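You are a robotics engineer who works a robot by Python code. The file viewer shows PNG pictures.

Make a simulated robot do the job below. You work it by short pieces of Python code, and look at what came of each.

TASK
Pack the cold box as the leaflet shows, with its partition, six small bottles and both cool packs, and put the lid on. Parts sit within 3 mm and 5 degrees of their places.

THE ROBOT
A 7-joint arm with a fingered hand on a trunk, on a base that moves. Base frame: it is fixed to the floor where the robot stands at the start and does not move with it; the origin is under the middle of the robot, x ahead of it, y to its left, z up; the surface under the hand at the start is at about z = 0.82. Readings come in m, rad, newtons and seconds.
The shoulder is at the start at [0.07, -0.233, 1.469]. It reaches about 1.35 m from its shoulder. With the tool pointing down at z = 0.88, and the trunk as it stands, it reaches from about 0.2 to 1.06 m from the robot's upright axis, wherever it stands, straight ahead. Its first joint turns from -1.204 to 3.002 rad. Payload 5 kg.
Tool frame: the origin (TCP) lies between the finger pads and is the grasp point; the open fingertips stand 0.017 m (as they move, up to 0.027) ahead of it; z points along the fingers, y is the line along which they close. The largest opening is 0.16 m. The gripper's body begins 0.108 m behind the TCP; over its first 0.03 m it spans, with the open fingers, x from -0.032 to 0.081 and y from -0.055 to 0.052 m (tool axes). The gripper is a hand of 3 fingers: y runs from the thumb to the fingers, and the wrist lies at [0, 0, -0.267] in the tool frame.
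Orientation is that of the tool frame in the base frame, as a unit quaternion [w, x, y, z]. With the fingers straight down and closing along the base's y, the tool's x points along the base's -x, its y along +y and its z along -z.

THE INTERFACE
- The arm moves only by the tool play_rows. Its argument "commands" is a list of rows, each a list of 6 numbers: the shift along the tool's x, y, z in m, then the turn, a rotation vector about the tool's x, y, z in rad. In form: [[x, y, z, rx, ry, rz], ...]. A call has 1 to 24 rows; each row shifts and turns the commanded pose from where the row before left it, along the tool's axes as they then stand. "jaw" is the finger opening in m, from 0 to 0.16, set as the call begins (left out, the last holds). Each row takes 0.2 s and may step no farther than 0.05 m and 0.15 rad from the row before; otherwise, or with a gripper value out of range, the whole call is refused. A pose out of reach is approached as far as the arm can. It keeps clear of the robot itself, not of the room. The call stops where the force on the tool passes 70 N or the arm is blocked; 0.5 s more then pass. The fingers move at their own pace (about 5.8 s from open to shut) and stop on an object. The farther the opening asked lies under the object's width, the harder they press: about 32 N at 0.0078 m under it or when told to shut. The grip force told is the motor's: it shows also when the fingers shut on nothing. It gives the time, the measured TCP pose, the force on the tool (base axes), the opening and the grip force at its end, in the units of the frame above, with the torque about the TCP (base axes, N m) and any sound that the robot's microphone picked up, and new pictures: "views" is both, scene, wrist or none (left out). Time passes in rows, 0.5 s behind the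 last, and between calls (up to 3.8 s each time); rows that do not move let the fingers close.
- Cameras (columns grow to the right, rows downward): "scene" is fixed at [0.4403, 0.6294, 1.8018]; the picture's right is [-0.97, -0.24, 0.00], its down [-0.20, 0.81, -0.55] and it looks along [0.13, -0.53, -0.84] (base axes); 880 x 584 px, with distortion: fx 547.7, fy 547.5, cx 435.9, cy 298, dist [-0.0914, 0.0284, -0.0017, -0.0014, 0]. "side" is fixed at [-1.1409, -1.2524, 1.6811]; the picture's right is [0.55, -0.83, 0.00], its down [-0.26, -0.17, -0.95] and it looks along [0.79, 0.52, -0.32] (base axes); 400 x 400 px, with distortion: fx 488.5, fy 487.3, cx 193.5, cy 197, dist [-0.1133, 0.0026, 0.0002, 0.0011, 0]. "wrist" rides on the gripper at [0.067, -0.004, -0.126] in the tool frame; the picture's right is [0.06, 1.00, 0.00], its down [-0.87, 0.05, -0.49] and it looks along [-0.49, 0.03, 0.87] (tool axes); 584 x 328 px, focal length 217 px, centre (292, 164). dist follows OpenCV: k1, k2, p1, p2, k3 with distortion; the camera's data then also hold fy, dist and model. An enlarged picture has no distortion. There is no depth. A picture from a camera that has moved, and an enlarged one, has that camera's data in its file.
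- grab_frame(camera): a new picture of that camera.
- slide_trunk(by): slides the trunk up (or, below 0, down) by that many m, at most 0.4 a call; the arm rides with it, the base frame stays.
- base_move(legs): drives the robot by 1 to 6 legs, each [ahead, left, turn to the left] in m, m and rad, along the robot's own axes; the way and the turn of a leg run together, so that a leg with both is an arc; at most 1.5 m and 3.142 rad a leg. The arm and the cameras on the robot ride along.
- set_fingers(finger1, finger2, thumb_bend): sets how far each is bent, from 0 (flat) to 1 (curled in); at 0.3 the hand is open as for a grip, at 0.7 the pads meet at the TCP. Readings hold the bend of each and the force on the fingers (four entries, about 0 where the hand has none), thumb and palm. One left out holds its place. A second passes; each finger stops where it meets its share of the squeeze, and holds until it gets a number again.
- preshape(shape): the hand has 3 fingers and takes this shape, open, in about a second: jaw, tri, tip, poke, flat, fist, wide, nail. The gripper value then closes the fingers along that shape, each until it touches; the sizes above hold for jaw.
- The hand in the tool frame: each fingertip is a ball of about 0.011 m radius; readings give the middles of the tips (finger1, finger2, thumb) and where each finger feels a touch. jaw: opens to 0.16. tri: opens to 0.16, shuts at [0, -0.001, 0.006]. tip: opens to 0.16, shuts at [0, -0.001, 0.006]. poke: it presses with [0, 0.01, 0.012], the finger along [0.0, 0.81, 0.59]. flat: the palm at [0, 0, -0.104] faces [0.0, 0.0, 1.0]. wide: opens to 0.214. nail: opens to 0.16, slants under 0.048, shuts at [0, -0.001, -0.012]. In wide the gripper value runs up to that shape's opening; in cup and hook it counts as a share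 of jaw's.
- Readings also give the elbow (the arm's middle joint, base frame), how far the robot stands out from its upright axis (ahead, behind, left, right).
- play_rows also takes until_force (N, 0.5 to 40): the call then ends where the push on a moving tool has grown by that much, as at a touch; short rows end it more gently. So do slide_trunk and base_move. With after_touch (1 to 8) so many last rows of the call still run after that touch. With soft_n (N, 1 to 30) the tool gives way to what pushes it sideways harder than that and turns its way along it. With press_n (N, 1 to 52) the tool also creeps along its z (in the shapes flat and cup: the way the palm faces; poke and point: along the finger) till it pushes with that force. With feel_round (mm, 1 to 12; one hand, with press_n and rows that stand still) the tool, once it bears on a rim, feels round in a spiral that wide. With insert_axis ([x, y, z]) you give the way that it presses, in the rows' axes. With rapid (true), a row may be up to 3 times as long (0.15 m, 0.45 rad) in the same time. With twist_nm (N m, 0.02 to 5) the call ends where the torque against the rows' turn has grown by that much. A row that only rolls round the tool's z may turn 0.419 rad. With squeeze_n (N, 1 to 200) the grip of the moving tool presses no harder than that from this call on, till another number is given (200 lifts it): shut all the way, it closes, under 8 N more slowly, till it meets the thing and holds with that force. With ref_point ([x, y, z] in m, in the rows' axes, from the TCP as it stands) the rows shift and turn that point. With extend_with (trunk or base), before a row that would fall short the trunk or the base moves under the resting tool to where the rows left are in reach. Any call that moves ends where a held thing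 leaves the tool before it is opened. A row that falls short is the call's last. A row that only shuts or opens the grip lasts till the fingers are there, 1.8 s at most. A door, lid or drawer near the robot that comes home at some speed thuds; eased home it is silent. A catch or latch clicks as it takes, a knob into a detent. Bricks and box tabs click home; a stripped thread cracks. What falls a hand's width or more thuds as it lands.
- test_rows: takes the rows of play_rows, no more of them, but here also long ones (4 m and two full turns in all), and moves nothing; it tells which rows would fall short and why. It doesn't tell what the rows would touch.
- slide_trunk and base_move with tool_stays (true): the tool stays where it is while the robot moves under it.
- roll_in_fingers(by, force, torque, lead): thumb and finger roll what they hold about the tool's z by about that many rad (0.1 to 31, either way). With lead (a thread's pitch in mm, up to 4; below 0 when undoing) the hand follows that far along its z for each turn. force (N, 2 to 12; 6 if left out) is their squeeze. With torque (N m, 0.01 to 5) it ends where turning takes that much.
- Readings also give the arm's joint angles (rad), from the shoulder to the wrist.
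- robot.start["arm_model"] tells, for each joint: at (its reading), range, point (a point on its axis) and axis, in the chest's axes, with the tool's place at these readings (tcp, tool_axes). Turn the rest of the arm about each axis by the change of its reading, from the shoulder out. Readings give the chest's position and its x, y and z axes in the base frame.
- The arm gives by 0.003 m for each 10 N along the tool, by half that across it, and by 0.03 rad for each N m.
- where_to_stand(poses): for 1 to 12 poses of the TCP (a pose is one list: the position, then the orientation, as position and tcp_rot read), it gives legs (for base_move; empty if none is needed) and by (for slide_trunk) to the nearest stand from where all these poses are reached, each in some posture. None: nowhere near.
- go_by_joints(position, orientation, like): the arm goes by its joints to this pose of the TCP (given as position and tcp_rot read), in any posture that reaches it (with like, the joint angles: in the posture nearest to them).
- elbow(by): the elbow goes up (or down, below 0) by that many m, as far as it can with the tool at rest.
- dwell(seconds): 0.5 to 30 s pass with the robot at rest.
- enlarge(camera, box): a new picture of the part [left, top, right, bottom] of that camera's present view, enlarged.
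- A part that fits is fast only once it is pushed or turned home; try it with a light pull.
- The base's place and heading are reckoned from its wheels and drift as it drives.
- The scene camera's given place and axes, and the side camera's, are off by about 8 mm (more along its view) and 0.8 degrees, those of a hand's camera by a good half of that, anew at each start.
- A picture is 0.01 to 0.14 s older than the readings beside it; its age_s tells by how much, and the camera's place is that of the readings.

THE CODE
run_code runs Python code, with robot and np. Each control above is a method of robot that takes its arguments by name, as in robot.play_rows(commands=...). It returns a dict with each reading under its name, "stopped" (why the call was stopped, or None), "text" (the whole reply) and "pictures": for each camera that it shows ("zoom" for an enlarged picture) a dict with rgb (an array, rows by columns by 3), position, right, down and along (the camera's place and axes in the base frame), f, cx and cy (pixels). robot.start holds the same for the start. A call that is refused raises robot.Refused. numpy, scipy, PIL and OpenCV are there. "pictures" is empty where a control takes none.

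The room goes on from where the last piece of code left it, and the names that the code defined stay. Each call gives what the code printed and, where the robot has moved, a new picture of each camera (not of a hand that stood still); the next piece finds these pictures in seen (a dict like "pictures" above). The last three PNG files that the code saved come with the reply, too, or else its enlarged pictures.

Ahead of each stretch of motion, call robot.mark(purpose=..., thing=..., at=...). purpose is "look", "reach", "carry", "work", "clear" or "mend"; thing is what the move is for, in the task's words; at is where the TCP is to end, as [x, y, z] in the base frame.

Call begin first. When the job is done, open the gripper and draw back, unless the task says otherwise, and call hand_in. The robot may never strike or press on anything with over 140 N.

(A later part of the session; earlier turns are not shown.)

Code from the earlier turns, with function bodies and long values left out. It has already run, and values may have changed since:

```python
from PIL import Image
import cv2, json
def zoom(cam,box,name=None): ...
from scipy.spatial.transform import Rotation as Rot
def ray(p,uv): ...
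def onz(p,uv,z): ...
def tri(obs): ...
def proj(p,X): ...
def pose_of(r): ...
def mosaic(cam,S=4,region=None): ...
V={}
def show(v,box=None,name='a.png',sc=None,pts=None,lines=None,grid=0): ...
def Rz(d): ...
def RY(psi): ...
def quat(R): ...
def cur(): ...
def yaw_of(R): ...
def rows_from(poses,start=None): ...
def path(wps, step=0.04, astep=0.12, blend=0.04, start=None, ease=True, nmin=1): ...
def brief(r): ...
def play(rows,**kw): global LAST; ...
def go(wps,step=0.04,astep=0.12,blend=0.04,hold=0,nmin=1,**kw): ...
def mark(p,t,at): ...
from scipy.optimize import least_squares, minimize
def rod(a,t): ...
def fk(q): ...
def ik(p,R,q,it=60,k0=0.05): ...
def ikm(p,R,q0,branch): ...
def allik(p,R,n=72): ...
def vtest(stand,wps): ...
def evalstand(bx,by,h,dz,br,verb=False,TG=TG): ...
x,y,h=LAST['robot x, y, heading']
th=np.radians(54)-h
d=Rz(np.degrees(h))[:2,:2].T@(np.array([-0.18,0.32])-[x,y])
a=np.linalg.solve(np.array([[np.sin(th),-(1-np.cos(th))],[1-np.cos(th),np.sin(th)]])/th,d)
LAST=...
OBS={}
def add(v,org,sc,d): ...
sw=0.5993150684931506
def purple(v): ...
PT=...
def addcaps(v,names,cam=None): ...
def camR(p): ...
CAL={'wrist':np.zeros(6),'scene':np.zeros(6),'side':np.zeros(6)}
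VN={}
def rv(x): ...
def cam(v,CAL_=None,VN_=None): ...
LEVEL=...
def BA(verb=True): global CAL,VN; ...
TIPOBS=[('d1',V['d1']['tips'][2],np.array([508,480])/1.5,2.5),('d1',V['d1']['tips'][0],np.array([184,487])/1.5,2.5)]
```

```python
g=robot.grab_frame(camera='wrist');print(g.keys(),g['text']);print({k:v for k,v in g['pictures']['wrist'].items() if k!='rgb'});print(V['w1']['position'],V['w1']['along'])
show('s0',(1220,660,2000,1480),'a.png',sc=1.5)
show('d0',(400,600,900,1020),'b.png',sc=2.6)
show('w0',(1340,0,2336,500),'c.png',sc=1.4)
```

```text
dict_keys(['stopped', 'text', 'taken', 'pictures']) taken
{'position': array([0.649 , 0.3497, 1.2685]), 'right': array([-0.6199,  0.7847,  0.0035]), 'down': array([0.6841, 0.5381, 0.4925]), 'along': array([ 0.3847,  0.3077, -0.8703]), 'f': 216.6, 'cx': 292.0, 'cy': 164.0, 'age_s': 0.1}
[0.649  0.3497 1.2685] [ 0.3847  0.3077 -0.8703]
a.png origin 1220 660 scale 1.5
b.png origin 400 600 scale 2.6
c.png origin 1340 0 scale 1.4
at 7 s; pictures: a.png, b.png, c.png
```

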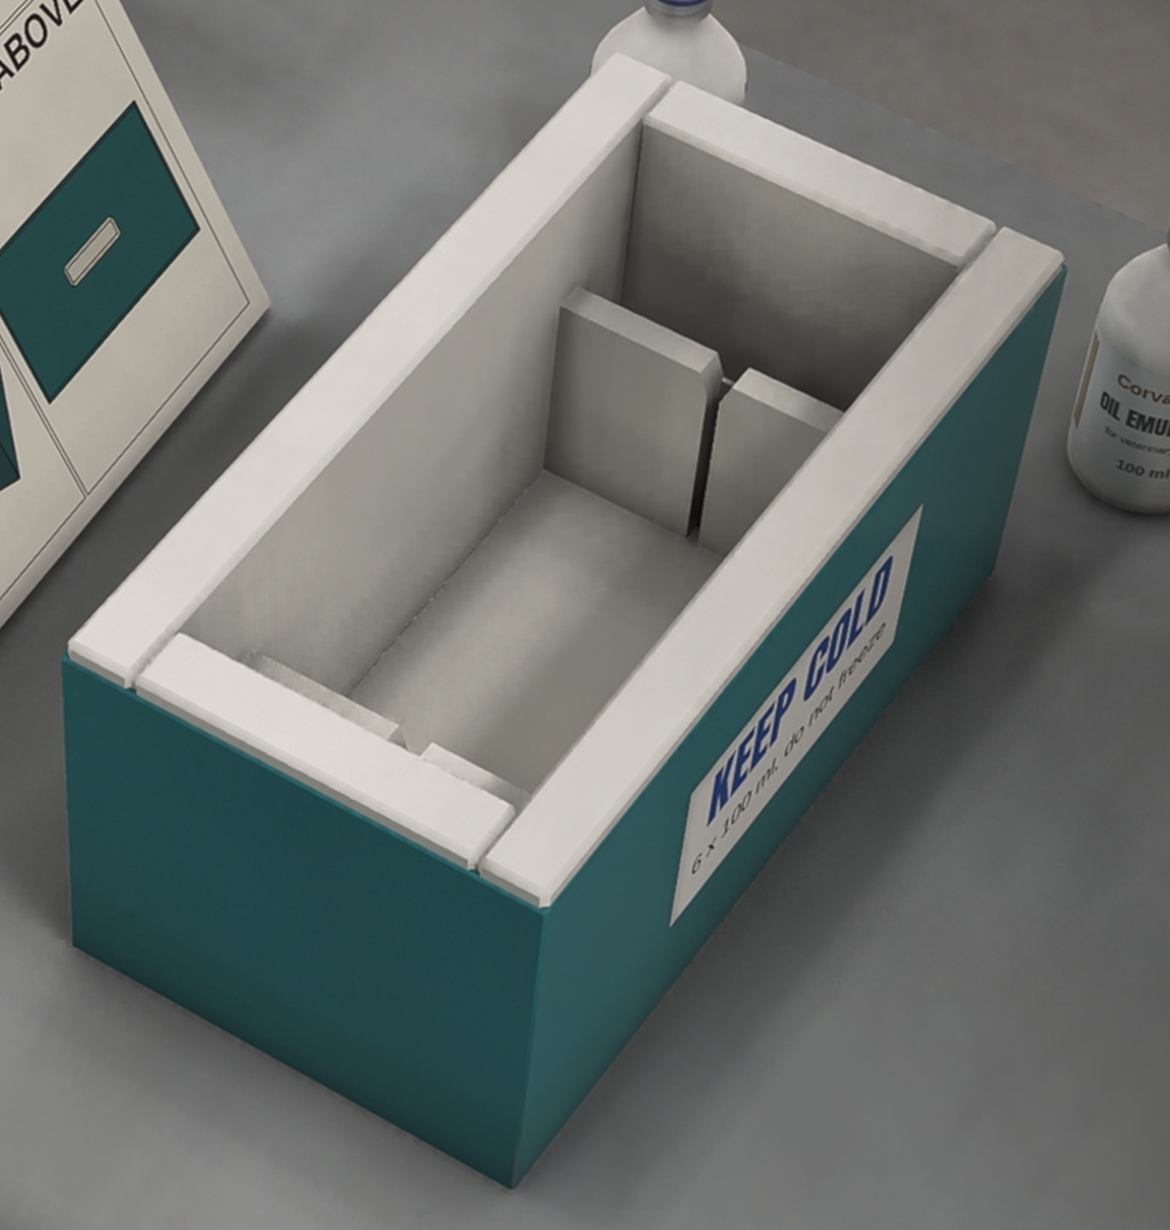

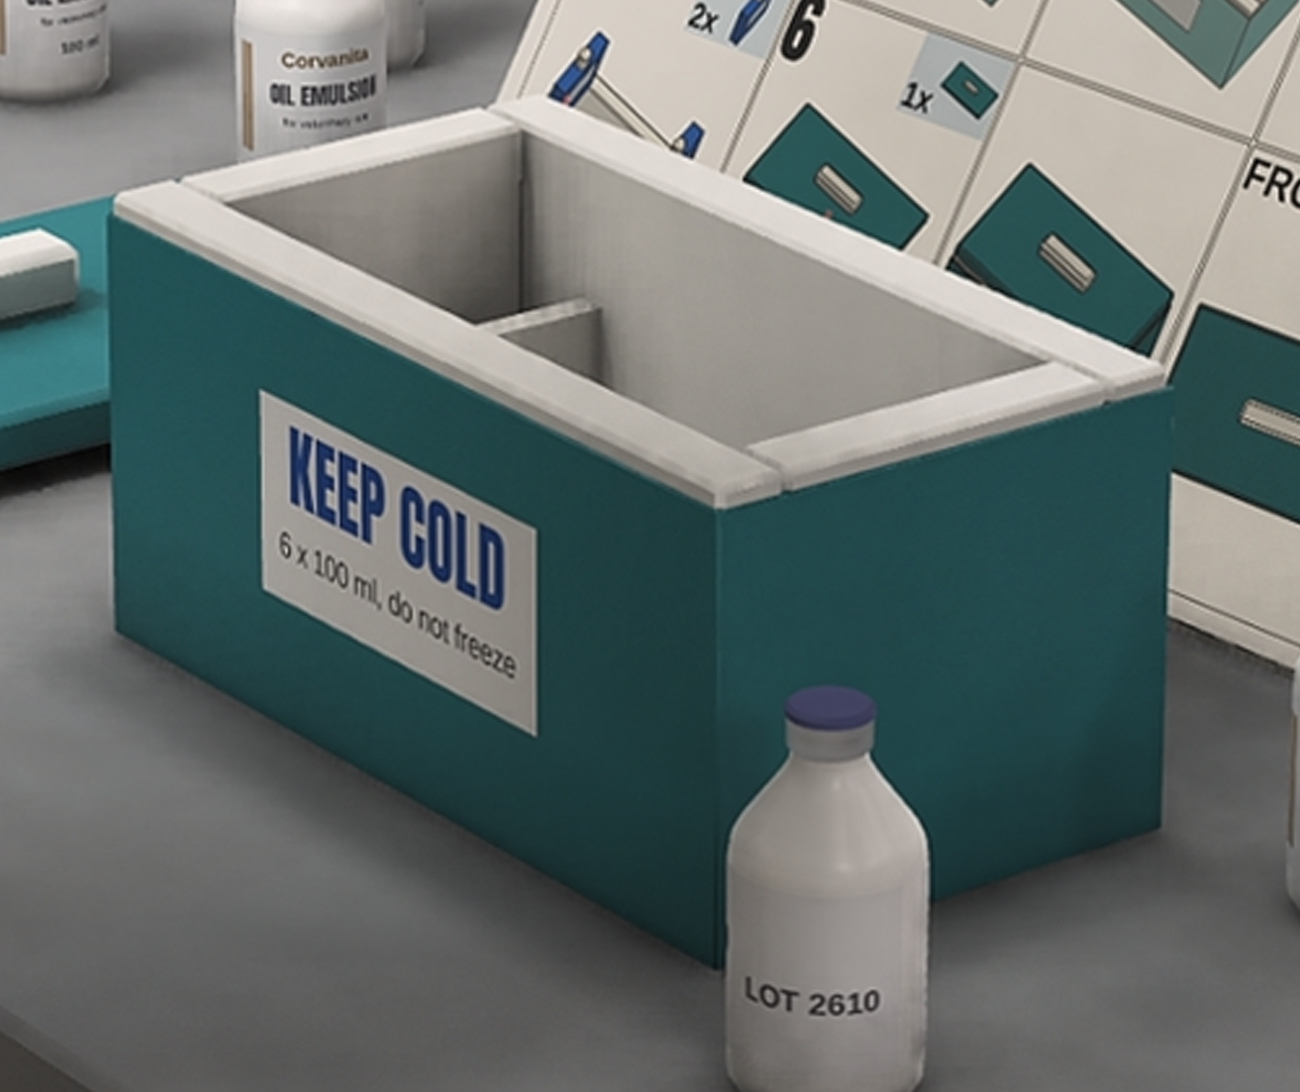

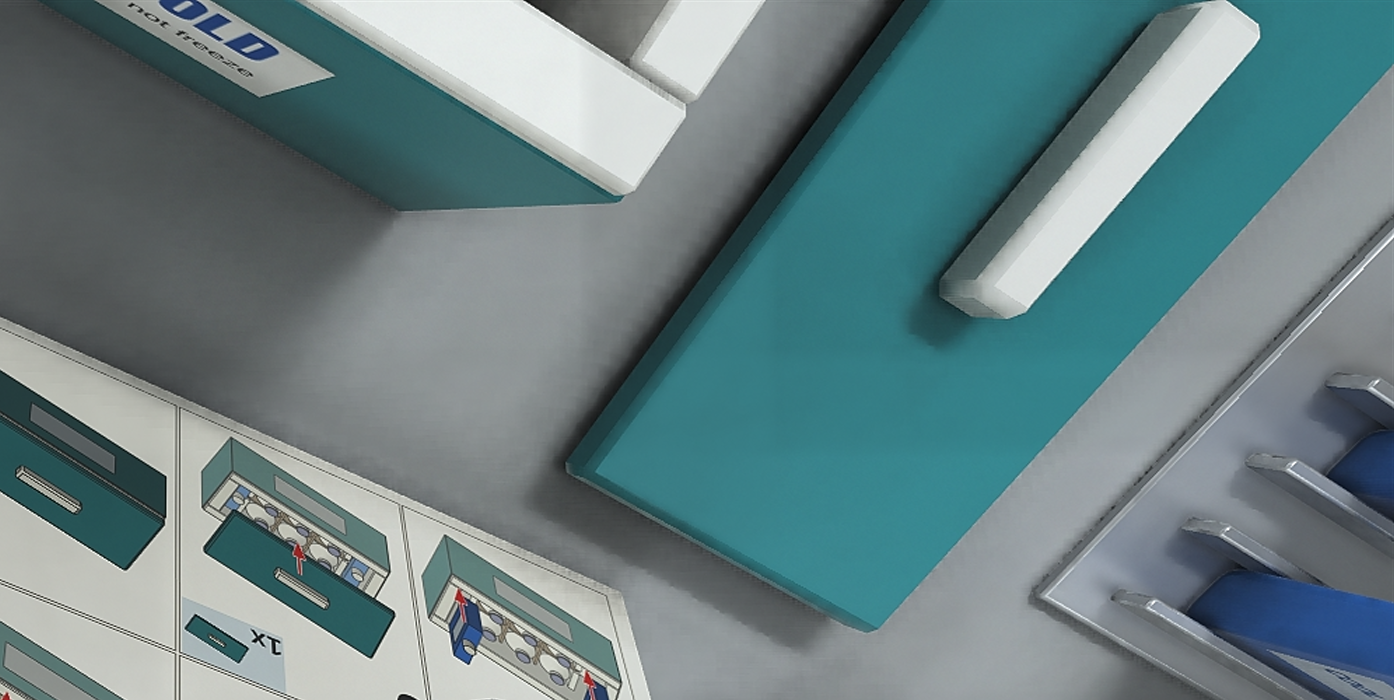

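```python
add('s0',(1220,660),1.5,dict(bFL=(546,908),bFR=(1067,266),bBL=(62,656),gFL=(514,1189),gFR=(992,575),gBL=(73,945),kTL=(692,793),kTR=(923,503),kBL=(669,928),kBR=(896,641)))
add('d0',(400,600),2.6,dict(bFL=(107,212),bFR=(719,510),bBR=(1173,386),gFL=(116,630),gFR=(716,970),gBR=(1161,826),kTL=(260,389),kTR=(537,528),kBL=(263,588),kBR=(537,737)))
add('w0',(1340,0),1.4,dict(bBL=(623,201),gBL=(399,211)))
OBS.pop(('s0','lf3'));OBS.pop(('w1','l2d'))
LEVEL+=[['bFL','bFR','bBL','bBR'],['gFL','gFR','gBL','gBR'],['kTL','kTR'],['kBL','kBR']]
def mount():
    ws=[v for v in V if V[v]['cam']=='wrist']
    return np.mean([V[v]['R'].T@(V[v]['position']-V[v]['tcp']) for v in ws],0),Rot.from_matrix([V[v]['R'].T@camR(V[v]) for v in ws]).mean().as_matrix()
tp=V['w1']['tips']
SIL=[(tp[2],0.012,np.array([(350,183),(400,193),(470,228),(512,272),(535,320),(300,187),(240,208)])/2.5+(480,440)),
(tp[0],0.011,np.array([(301,290),(312,240),(350,196),(400,164),(470,150),(530,160)])/2.5+(1500,440)),
(tp[1],0.011,np.array([(174,660),(190,610),(230,570),(270,548),(330,540)])/2.5+(1500,440))]
def toolcam(v='w1',C=None,M=None):
    mp,mR=M or mount();c=(C or CAL)['wrist'];R=mR@rv(c[3:]);p=V[v]
    return dict(position=mp+mR@c[:3],right=R[:,0],down=R[:,1],along=R[:,2],f=p['f'],cx=p['cx'],cy=p['cy'],rgb=p['rgb'])
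def BA(verb=True):
    global CAL,VN
    from collections import Counter
    cnt=Counter(k for v,k in OBS);names=[k for k in cnt if cnt[k]>1]
    wv=sorted({v for v,k in OBS if V[v]['cam']=='wrist'});M=mount()
    X0=[tri([(cam(v),uv) for (v,kk),uv in OBS.items() if kk==k])[0] for k in names]
    views=sorted({v for v,k in OBS}|{t[0] for t in TIPOBS});idx={k:i for i,k in enumerate(names)}
    per={v:([idx[k] for (vv,k) in OBS if vv==v and k in idx],np.array([uv for (vv,k),uv in OBS.items() if vv==v and k in idx]).reshape(-1,2)) for v in views}
    def un(x): return dict(wrist=x[:6],scene=x[6:12],side=x[12:18]),{v:x[18+6*i:24+6*i] for i,v in enumerate(wv)},x[18+6*len(wv):].reshape(-1,3)
    def f(x,rep=False):
        C,N,X=un(x);r=[C['wrist']/np.r_[[.003]*3,[.005]*3],C['scene']/np.r_[[.008]*3,[.012]*3],C['side']/np.r_[[.012]*3,[.012]*3]]
        for v in wv: r.append(N[v]/(np.r_[.008,.008,.001,.002,.002,.012] if v=='w0' else np.r_[[.0007]*3,[.002]*3]))
        cs={v:cam(v,C,N) for v in views}
        for v in views:
            c=cs[v];I,U=per[v];d=X[I]-c['position'];z=d@c['along']
            e=np.c_[c['cx']+c['f']*(d@c['right'])/z,c['cy']+c['f']*(d@c['down'])/z]-U;r.append(e.ravel()/1.2)
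            if rep and len(I): print(v,'rms %.2f'%np.sqrt((e**2).mean()),[(names[i],ee.round(1)) for i,ee in zip(I,e) if np.abs(ee).max()>2.5],N.get(v,''))
        for v,t,uv,sg in TIPOBS:
            e=proj(cs[v],V[v]['tcp']+V[v]['R']@t)-uv;r.append(e/sg)
            if rep: print('tip',v,e.round(1))
        tc=toolcam('w1',C,M)
        for t,rad,uvs in SIL:
            d=np.outer((uvs[:,0]-tc['cx'])/tc['f'],tc['right'])+np.outer((uvs[:,1]-tc['cy'])/tc['f'],tc['down'])+tc['along'];d/=np.linalg.norm(d,axis=1)[:,None]
            e=np.linalg.norm(np.cross(t-tc['position'],d),axis=1)-rad;r.append(e/0.0008)
            if rep: print('sil',(e*1000).round(1))
        for g in LEVEL:
            I=[idx[k] for k in g if k in idx]
            if I: r.append((X[I,2]-X[I,2].mean())/0.0003)
        return np.concatenate(r)
    x0=np.r_[CAL['wrist'],CAL['scene'],CAL['side'],np.concatenate([VN.get(v,np.zeros(6)) for v in wv]),np.ravel(X0)]
    s=least_squares(f,x0,loss='soft_l1',f_scale=2,x_scale=0.001,max_nfev=30)
    CAL,VN,X=un(s.x);PT.update({k:X[i] for k,i in idx.items()});sd=np.sqrt(np.diag(np.linalg.inv(s.jac.T@s.jac)))
    if verb:
        f(s.x,True);print(CAL);print('sd wrist',sd[:6],'sd pts',np.median(un(sd)[2],0))
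    return names
for k in BA(): print(k,PT[k])
cs=cam('s0')
BC=(PT['bFR']+PT['bBL'])/2;BC[2]=0;d=PT['bFL']-PT['bFR'];BY=np.degrees(np.arctan2(d[1],d[0]))-90
def tobox(X): return Rz(BY).T@(np.array(X)-BC)
def frombox(*x): return BC+Rz(BY)@np.array(x,float)
print(BC,BY,[tobox(PT[k]) for k in ('bFL','bFR','bBL','gFL','gBL')])
def onplane(c,uv,ax,val):
    o,d=ray(c,uv);o=tobox(o);d=Rz(BY).T@d;return o+d*(val-o[ax])/d[ax]
U=lambda x,y:np.array([x,y])/1.5+(1220,660)
print('inner top corner',onplane(cs,U(642,122),2,PT['bFL'][2]+0.002))
for n,uv in dict(ribtop_in=(561,307),ribtop_out=(580,286),ribbot=(543,469),rib2top=(258,650)).items(): print(n,onplane(cs,U(*uv),0,0.054))
```

```text
d0 rms 0.57 [] 
d1 rms 0.68 [] 
s0 rms 0.49 [] 
w0 rms 0.48 [] [ 0.0001 -0.0077 -0.0002  0.0005  0.     -0.0051]
w1 rms 0.63 [] [-0.      0.0001  0.0001 -0.0017 -0.0005  0.0009]
tip d1 [1.  0.4]
tip d1 [-0.9  0.4]
sil [-0.  -0.1 -0.  -0.1 -0.2 -0.3 -0.6]
sil [-0.6 -0.   0.   0.2 -0.  -0.4]
sil [-0.1  0.3  0.4  0.6  0.4]
{'wrist': array([ 0.0033,  0.0011, -0.0034,  0.0026, -0.0018, -0.0008]), 'scene': array([-0.0043, -0.0034,  0.005 , -0.0049, -0.0012, -0.0006]), 'side': array([-0.0067,  0.0048, -0.0029, -0.0057,  0.0122,  0.0024])}
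sd wrist [0.0006 0.0005 0.0007 0.0028 0.0023 0.0022] sd pts [0.0016 0.0013 0.0018]
rk1 [0.7711 0.2252 0.8239]
rk3 [0.6126 0.5075 0.824 ]
rk4 [0.8448 0.42   0.824 ]
pc1 [0.7815 0.3327 0.9299]
pc2 [0.7279 0.3534 0.9299]
l1a [0.7579 0.3041 0.8932]
l1b [0.7575 0.3042 0.8547]
l1c [0.7827 0.3695 0.8932]
l1d [0.7823 0.37   0.8547]
l2a [0.7033 0.3245 0.8932]
l2b [0.7033 0.3246 0.8547]
l2c [0.7287 0.3898 0.8932]
Lp [0.6294 0.4842 0.8948]
c1p [0.6563 0.4359 0.8947]
c1m [0.619  0.3378 0.8948]
c2p [0.6955 0.4209 0.8949]
c2m [0.6578 0.3234 0.8949]
rk2 [0.5393 0.3126 0.8241]
Lm [0.5668 0.3196 0.8949]
tb4 [1.2    0.4169 0.8185]
lfb [ 0.9574 -0.0017  0.8288]
lf2 [ 0.7967 -0.3968  1.0851]
lf4 [0.7792 0.049  0.8291]
lf1 [0.9232 0.0053 1.085 ]
A [ 0.365  -0.3538  0.9232]
B [ 0.5389 -0.4225  0.9231]
D [0.8602 0.1467 0.9232]
E [0.9822 0.2133 0.9232]
F [0.8977 0.2901 0.9232]
C [ 0.7714 -0.4757  0.9232]
bFL [ 0.5069 -0.0289  0.9504]
bFR [ 0.4055 -0.2956  0.9503]
bBL [ 0.6504 -0.0817  0.9504]
gFL [ 0.5061 -0.0284  0.82  ]
gFR [ 0.4053 -0.2947  0.8199]
gBL [ 0.6503 -0.0823  0.82  ]
kTL [ 0.4781 -0.101   0.9201]
kTR [ 0.4322 -0.2225  0.9201]
kBL [ 0.4781 -0.1005  0.8599]
kBR [ 0.4311 -0.2231  0.86  ]
[ 0.5279 -0.1887  0.    ] -20.820387176877787 [array([-0.0764,  0.1418,  0.9504]), array([-0.0764, -0.1435,  0.9503]), array([0.0764, 0.1435, 0.9504]), array([-0.0774,  0.142 ,  0.82  ]), array([0.0766, 0.1429, 0.82  ])]
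inner top corner [ 0.0551 -0.1226  0.9524]
ribtop_in [ 0.054  -0.0816  0.9109]
ribtop_out [ 0.054  -0.0925  0.9108]
ribbot [ 0.054  -0.0815  0.8412]
rib2top [0.054  0.0812 0.9088]
at 7 s; pictures: none, as the robot has not moved
```

```python
Lc=(PT['Lp']+PT['Lm'])/2;d=PT['Lp']-PT['Lm'];Lpsi=np.degrees(np.arctan2(d[1],d[0]));print(Lc,Lpsi)
mark('reach','long partition strip',(Lc[0],Lc[1],0.887))
go([((Lc[0],Lc[1],0.96),RY(Lpsi))],step=0.02,astep=0.06,jaw=0.022)
```

```text
[0.5981 0.4019 0.8949] 69.1948637053221
t 10.2 pos [0.5983 0.4021 0.9619] yaw 69.22 z-axis [ 0.0044  0.0006 -1.    ] F [-0.1, 0.2, -0.3] T [-0.03, 0.01, 0.0] w 0.0214 gf 0.1 stop None
   tips [[0.0156, 0.0212, 0.0058], [-0.0152, 0.0213, 0.0065], [0.0002, -0.0226, 0.0046]] ff [0.0, 0.0, 0.1, 0.0, 0.1, 0.0] q [-0.562, 1.957, 0.066, 2.103, -0.96, 0.023, 0.407]
   > joints allow a turn about the tool's z of: [2.618, -3.491]
at 10 s; pictures: scene, wrist, side
```

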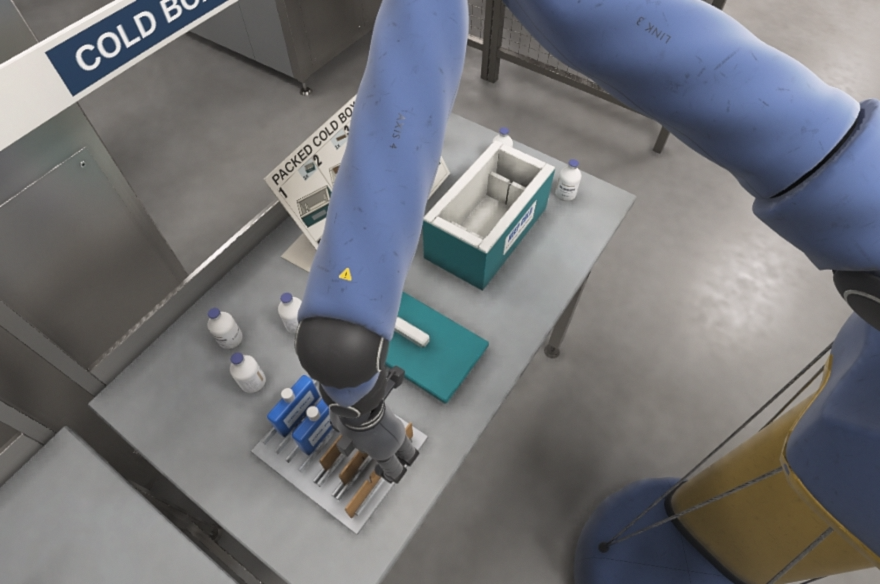

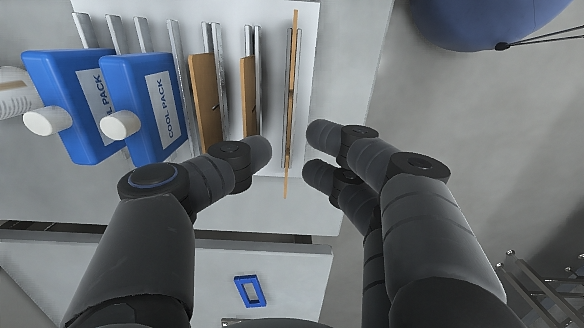

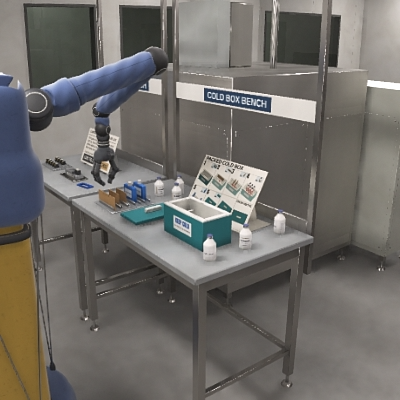

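```python
V['w2']=mosaic('wrist',4);show('w2')
V['s2']=mosaic('scene',5,(270,380,460,560));show('s2',name='b.png')
V['d2']=mosaic('side',6,(70,130,160,235));show('d2',name='c.png')
for v in ('w0','w1','w2'): print(V[v]['R'].T@(V[v]['position']-V[v]['tcp']),(V[v]['R'].T@np.c_[V[v]['right'],V[v]['down'],V[v]['along']]).T.ravel())
```

```text
a.png origin 0 0 scale 0.5993150684931506
b.png origin 0 0 scale 1.1111111111111112
c.png origin 0 0 scale 1.5873015873015872
[ 0.0674 -0.0047 -0.1258] [ 0.062   0.9981 -0.0028 -0.8698  0.0526 -0.4906 -0.4895  0.0328  0.8713]
[ 0.0672 -0.0056 -0.1274] [ 0.0636  0.998   0.0002 -0.8693  0.0554 -0.4913 -0.4904  0.031   0.871 ]
[ 0.0667 -0.0054 -0.1269] [ 0.0611  0.9981 -0.0018 -0.8696  0.0524 -0.491  -0.49    0.0316  0.8711]
at 10 s; pictures: a.png, b.png, c.png
```

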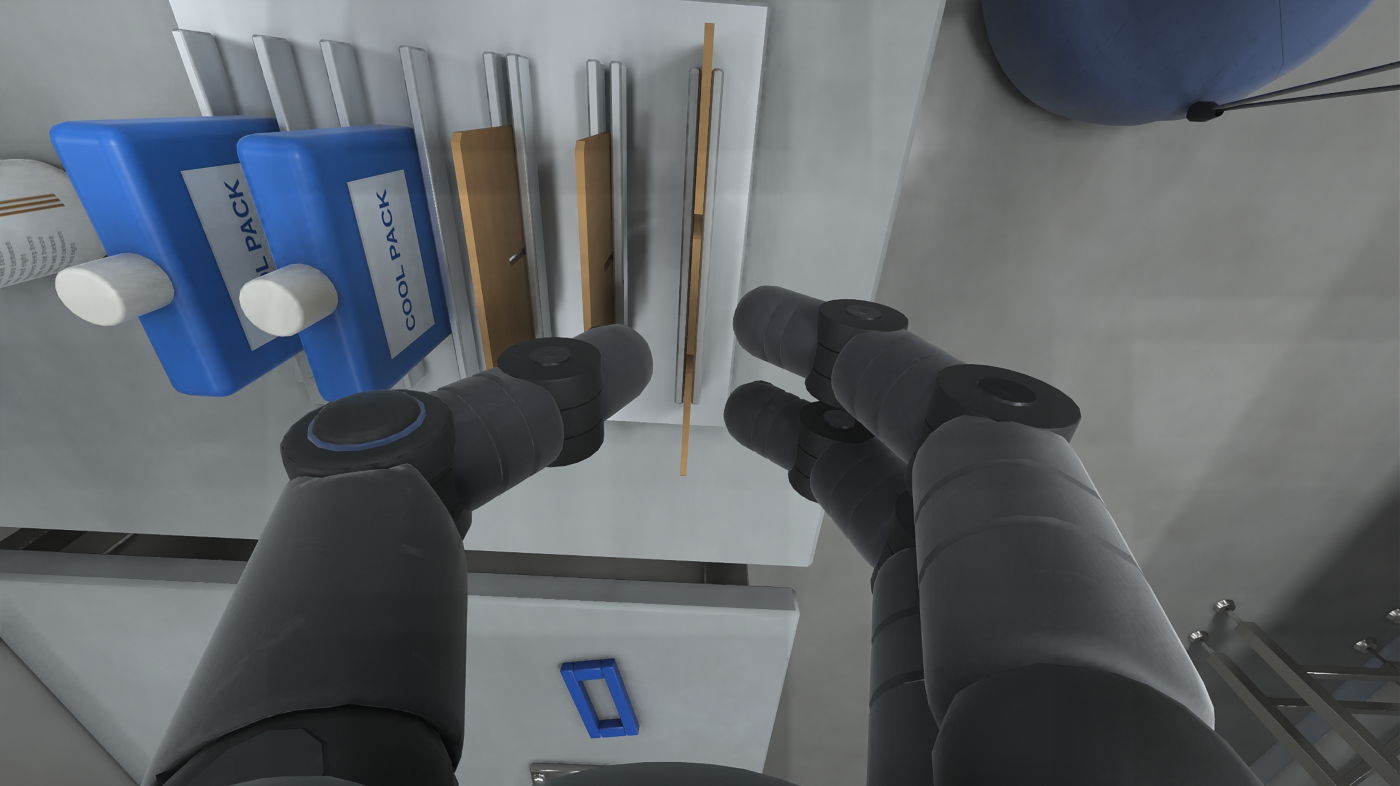

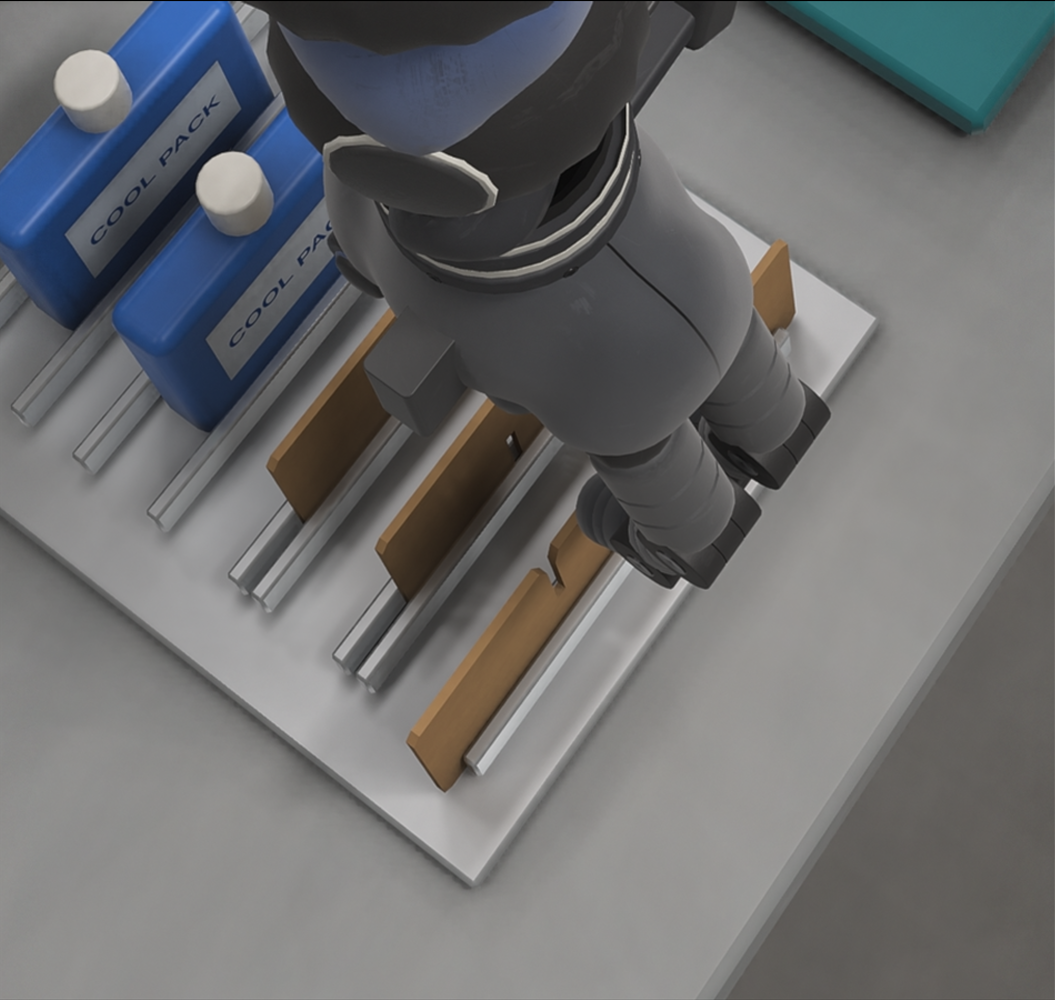

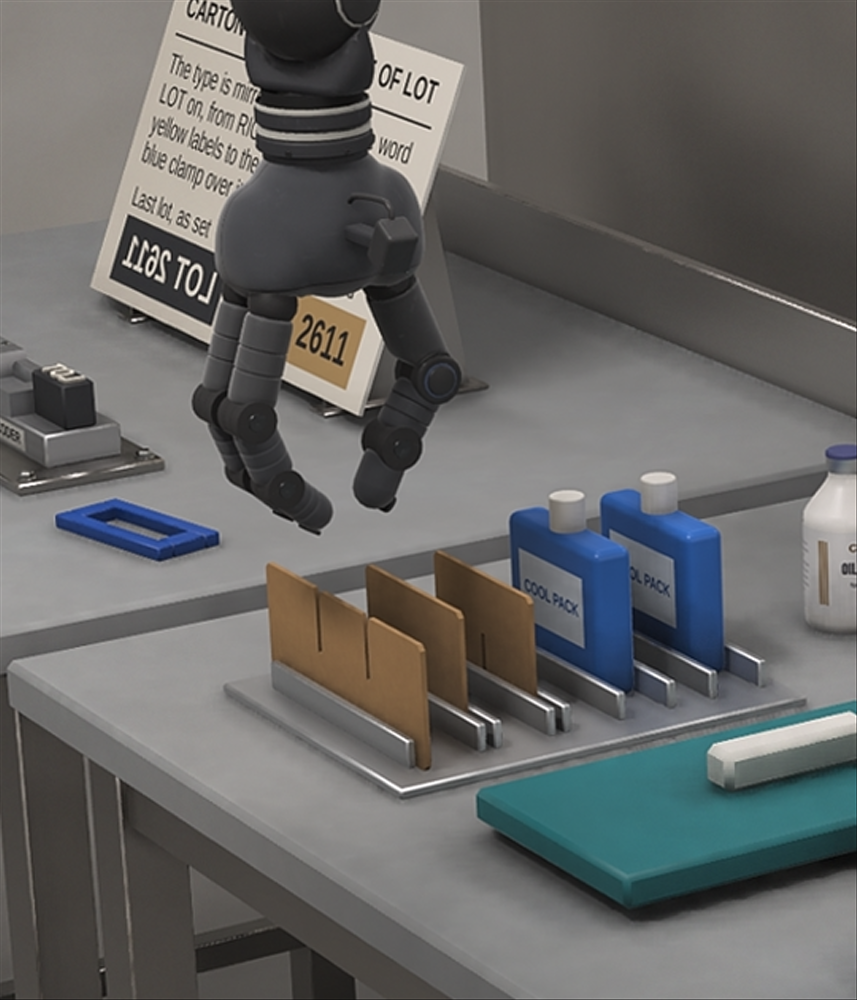

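```python
add('w2',(0,0),sw,dict(rk2=(768,5),pc1=(89,295),pc2=(271,307),l1a=(181,171),l2a=(347,182),l2b=(403,170),l2c=(391,359),l1c=(251,351),Lp=(683,475),Lm=(709.5,24),c1m=(580,142),c2m=(456,133)))
def sheet(v,names,name='a.png',r=25,z=4,cols=7,usepred=False):
    tiles=[];c=cam(v)
    for k in names:
        u=OBS.get((v,k)) if not usepred else None
        if u is None: u=proj(c,PT[k]);OBS[(v,k)]=u
        M=np.array([[z,0,(r-u[0])*z],[0,z,(r-u[1])*z]],float);t=cv2.warpAffine(V[v]['rgb'],M,(2*r*z,2*r*z),flags=cv2.INTER_CUBIC)
        m=r*z
        for a,b in (((m-14,m),(m-5,m)),((m+5,m),(m+14,m)),((m,m-14),(m,m-5)),((m,m+5),(m,m+14))): cv2.line(t,a,b,(255,0,0),1)
        cv2.putText(t,k,(3,14),0,0.5,(255,255,0),1);cv2.rectangle(t,(0,0),(2*m-1,2*m-1),(0,0,0));tiles.append(t)
    while len(tiles)%cols: tiles.append(np.zeros_like(tiles[0]))
    Image.fromarray(np.vstack([np.hstack(tiles[i:i+cols]) for i in range(0,len(tiles),cols)])).save(name)
sheet('w2',[k for v,k in OBS if v=='w2'])
BA();print([(k,PT[k]) for k in ('Lp','Lm','c1p','c1m','gFL')])
tc=toolcam()
def onx(c,uv,ax,val):
    o,d=ray(c,uv);return o+d*(val-o[ax])/d[ax]
def intool(v,X): return V[v]['R'].T@(X-V[v]['tcp'])
for n,uv,uv2 in (('f dist',(863,313),(288,490)),('f mid',(1005,389),(256,421)),('t dist',(549,354),(402,449)),('t mid',(365,417),(441,379))):
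    X,e=tri([(cam('w2'),np.array(uv)/sw),(cam('d2'),np.array(uv2)/1.5873)]);print(n,intool('w2',X),e,onx(tc,np.array(uv)/sw,0,0.029 if n[0]=='f' else 0.016))
for n,uv,x in (('f dist out',(908,321),0.028),('f mid out',(1081,413),0.03),('t dist out',(498,361),0.014),('t mid out',(281,452),0.016)): print(n,onx(tc,np.array(uv)/sw,0,x))
for n,uv,x in (('open f dist',(1064,337),0.029),('f mid',(1130,420),0.031),('t dist',(323,346),0.015),('t mid',(277,433),0.018)): print(n,onx(tc,np.array(uv)/sw,0,x))
```

```text
d0 rms 0.59 [] 
d1 rms 0.81 [] 
s0 rms 0.59 [] 
w0 rms 0.48 [] [ 0.0004 -0.0065 -0.0002  0.0008 -0.0002 -0.0062]
w1 rms 0.65 [] [ 0.0002 -0.0002  0.0003 -0.0011 -0.0013  0.0005]
w2 rms 0.53 [] [-0.0003  0.0003 -0.0003 -0.0016  0.0003  0.0006]
tip d1 [0.9 0.7]
tip d1 [-1.5  0.8]
sil [-0.1 -0.1 -0.  -0.1 -0.1 -0.3 -0.7]
sil [-0.6 -0.   0.   0.1 -0.1 -0.5]
sil [-0.1  0.3  0.4  0.6  0.4]
{'wrist': array([ 0.0034,  0.0013, -0.0032,  0.0048, -0.0013, -0.0014]), 'scene': array([-0.005 , -0.0051,  0.0064, -0.0062, -0.0005, -0.0012]), 'side': array([-0.0067,  0.0035,  0.0029, -0.0059,  0.0119,  0.0029])}
sd wrist [0.0005 0.0004 0.0007 0.0024 0.0021 0.0022] sd pts [0.0013 0.0011 0.0014]
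[('Lp', array([0.6293, 0.4835, 0.8957])), ('Lm', array([0.567 , 0.3189, 0.8958])), ('c1p', array([0.6561, 0.4354, 0.8956])), ('c1m', array([0.6188, 0.3374, 0.8957])), ('gFL', array([ 0.5061, -0.0278,  0.8212]))]
f dist [ 0.0259  0.04   -0.0109] [0.0006, 0.0006] [ 0.029   0.0374 -0.0192]
f mid [ 0.0267  0.0548 -0.0505] [0.0004, 0.0004] [ 0.029   0.0522 -0.0532]
t dist [ 0.0123 -0.0343 -0.0164] [0.0003, 0.0003] [ 0.016  -0.033  -0.0227]
t mid [ 0.0148 -0.0579 -0.0515] [0.0001, 0.0001] [ 0.016  -0.0577 -0.0524]
f dist out [ 0.028   0.0477 -0.0199]
f mid out [ 0.03    0.0593 -0.0619]
t dist out [ 0.014  -0.0444 -0.0237]
t mid out [ 0.016  -0.0645 -0.0635]
open f dist [ 0.029   0.079  -0.0268]
f mid [ 0.031   0.0642 -0.065 ]
t dist [ 0.015  -0.0834 -0.0231]
t mid [ 0.018  -0.066  -0.0613]
at 10 s; pictures: a.png
```

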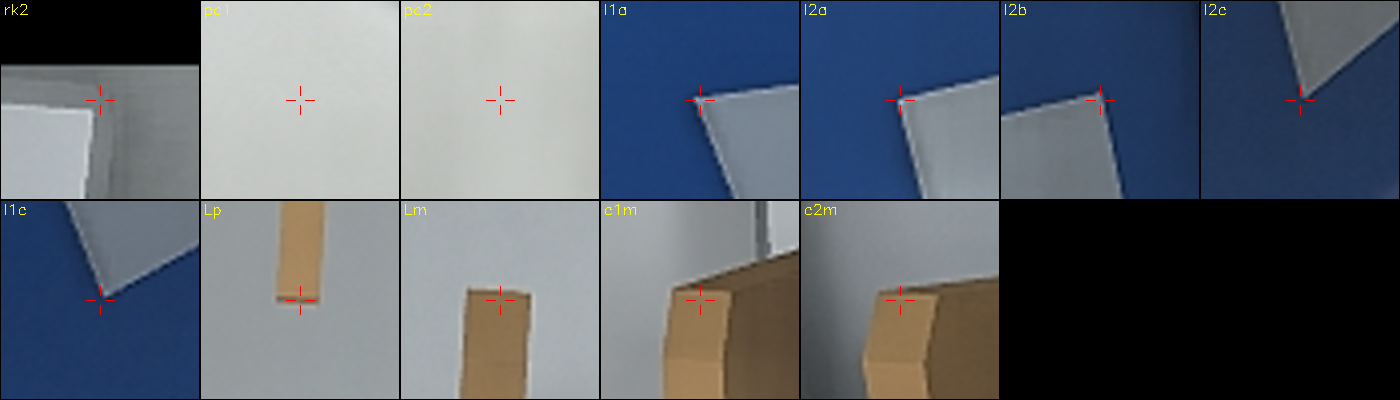

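```python
def campose():
    p=robot.grab_frame(camera='wrist')['pictures']['wrist'];mp,mR=mount();R=camR(p)@mR.T;return np.array(p['position'])-R@mp,R
def cur():
    p,R=pose_of(LAST);p2,R2=campose();return (p+p2)/2,Rot.from_matrix([R,R2]).mean().as_matrix()
LOG=[]
def play(rows,**kw):
    global LAST
    for i in range(0,len(rows),24):
        LAST=robot.play_rows(commands=rows[i:i+24],**kw)
        if LAST['stopped']: break
    brief(LAST);p,R=campose();print('   cam-derived',p,'yaw %.2f'%yaw_of(R),R[:,2]);LOG.append((rows,pose_of(LAST),(p,R)));return LAST
Lc=(PT['Lp']+PT['Lm'])/2;d=PT['Lp']-PT['Lm'];Lpsi=np.degrees(np.arctan2(d[1],d[0]));print(Lc,Lpsi)
mark('reach','long partition strip',(Lc[0],Lc[1],0.892))
r=go([((Lc[0],Lc[1],0.892),RY(Lpsi))],step=0.015)
if np.linalg.norm(r['contact_force'])<4:
    r=play([[0]*6]*3,jaw=0.0,squeeze_n=15)
```

```text
[0.5982 0.4012 0.8958] 69.24031491652183
t 11.8 pos [0.5974 0.4002 0.8919] yaw 69.13 z-axis [-0.0033 -0.0023 -1.    ] F [0.4, -0.5, -0.4] T [-0.01, 0.01, 0.01] w 0.0214 gf 0.1 stop None
   tips [[0.0156, 0.0212, 0.0058], [-0.0152, 0.0213, 0.0065], [0.0002, -0.0226, 0.0046]] ff [0.0, 0.1, 0.0, 0.0, 0.0, 0.1] q [-0.777, 1.969, 0.133, 2.053, -0.845, -0.042, 0.393]
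   > joints allow a turn about the tool's z of: [2.618, -3.491]
   cam-derived [0.5967 0.4014 0.8908] yaw 69.31 [ 0.0024 -0.0039 -1.    ]
t 13.4 pos [0.5971 0.4004 0.892 ] yaw 69.22 z-axis [-0.0016 -0.0011 -1.    ] F [-0.3, 0.7, 0.0] T [0.02, 0.01, 0.04] w 0.0 gf 15.5 stop None
   tips [[0.0146, 0.0104, 0.0061], [-0.015, 0.0098, 0.0056], [-0.0001, -0.0112, 0.0048]] ff [7.2, 7.2, 0.0, 0.2, 14.2, 0.0] q [-0.775, 1.969, 0.131, 2.053, -0.845, -0.042, 0.393]
   > mean force: [0.01, -0.01, -0.13]
   > touch: [[0.0152, -0.0002, 0.0065], [-0.0142, 0.0006, 0.0063], [0.0003, -0.0025, 0.005]]
   > joints allow a turn about the tool's z of: [2.618, -3.491]
   cam-derived [0.5965 0.4016 0.891 ] yaw 69.33 [ 0.0021 -0.0026 -1.    ]
at 13 s; pictures: scene, wrist, side
```

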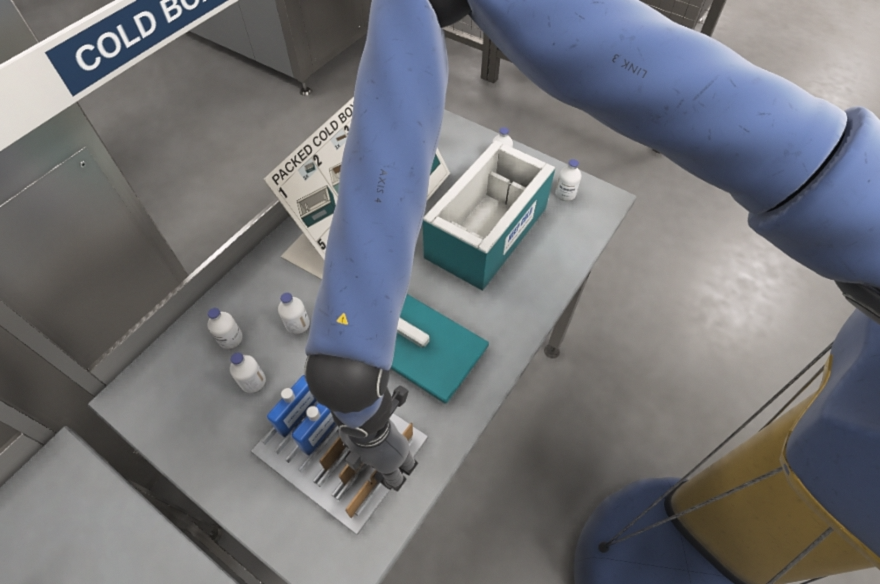

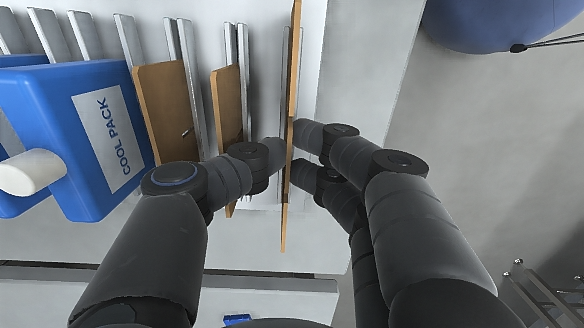

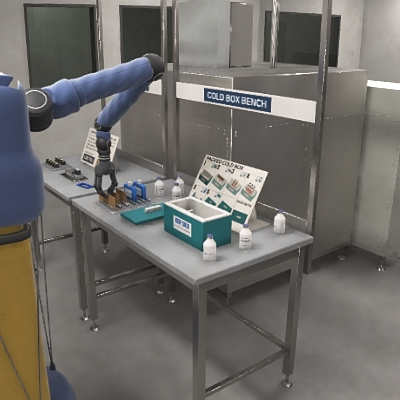

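```python
V['w3']=mosaic('wrist',4)
BC=(PT['bFR']+PT['bBL'])/2;BC[2]=0;d=PT['bFL']-PT['bFR'];BY=np.degrees(np.arctan2(d[1],d[0]))-90;print(BC,BY)
p,R=cur();Rl=RY(BY+90)
wps=[(p+[0,0,0.09],RY(Lpsi)),((0.575,0.12,1.045),Rl),(frombox(0,0,1.04),Rl)]
t=robot.test_rows(commands=rows_from([(np.array(a),b) for a,b in wps]))['text'];print(t)
if t.startswith('every'):
    mark('carry','long partition strip',frombox(0,0,0.933))
    go(wps,step=0.032,blend=0.05)
    V['w4']=mosaic('wrist',4);show('w4',(600,0,1750,1050))
    V['s4']=mosaic('scene',6,(400,90,600,300));show('s4',name='b.png')
    V['d4']=mosaic('side',6,(150,140,250,255));show('d4',name='c.png')
```

```text
[ 0.5281 -0.1877  0.    ] -20.82211738459135
every row is in reach
fingertips at the last pose, as now bent (base frame): [[0.513, -0.199, 1.034], [0.524, -0.171, 1.034], [0.538, -0.193, 1.036]]
t 19.2 pos [ 0.5288 -0.1876  1.0403] yaw 69.22 z-axis [-0.0016 -0.0011 -1.    ] F [0.4, -0.6, 0.5] T [-0.02, 0.0, -0.01] w 0.0 gf 14.7 stop None
   tips [[0.0146, 0.0104, 0.0061], [-0.015, 0.0098, 0.0056], [0.0007, -0.0103, 0.0045]] ff [7.3, 7.2, 0.1, 0.0, 14.4, 0.0] q [0.351, 2.402, -1.707, 2.016, -0.274, 0.335, -0.459]
   > touch: [[0.0157, 0.0009, 0.0058], [-0.0146, 0.001, 0.0064], [-0.0001, -0.0023, 0.0052]]
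   > joints allow a turn about the tool's z of: [3.665, -2.793]
   cam-derived [ 0.5288 -0.188   1.0403] yaw 69.22 [-0.0002 -0.0004 -1.    ]
a.png origin 600 0 scale 0.9523809523809523
b.png origin 0 0 scale 0.7936507936507936
c.png origin 0 0 scale 1.4492753623188406
at 19 s; pictures: scene, wrist, side, a.png, b.png, c.png
```

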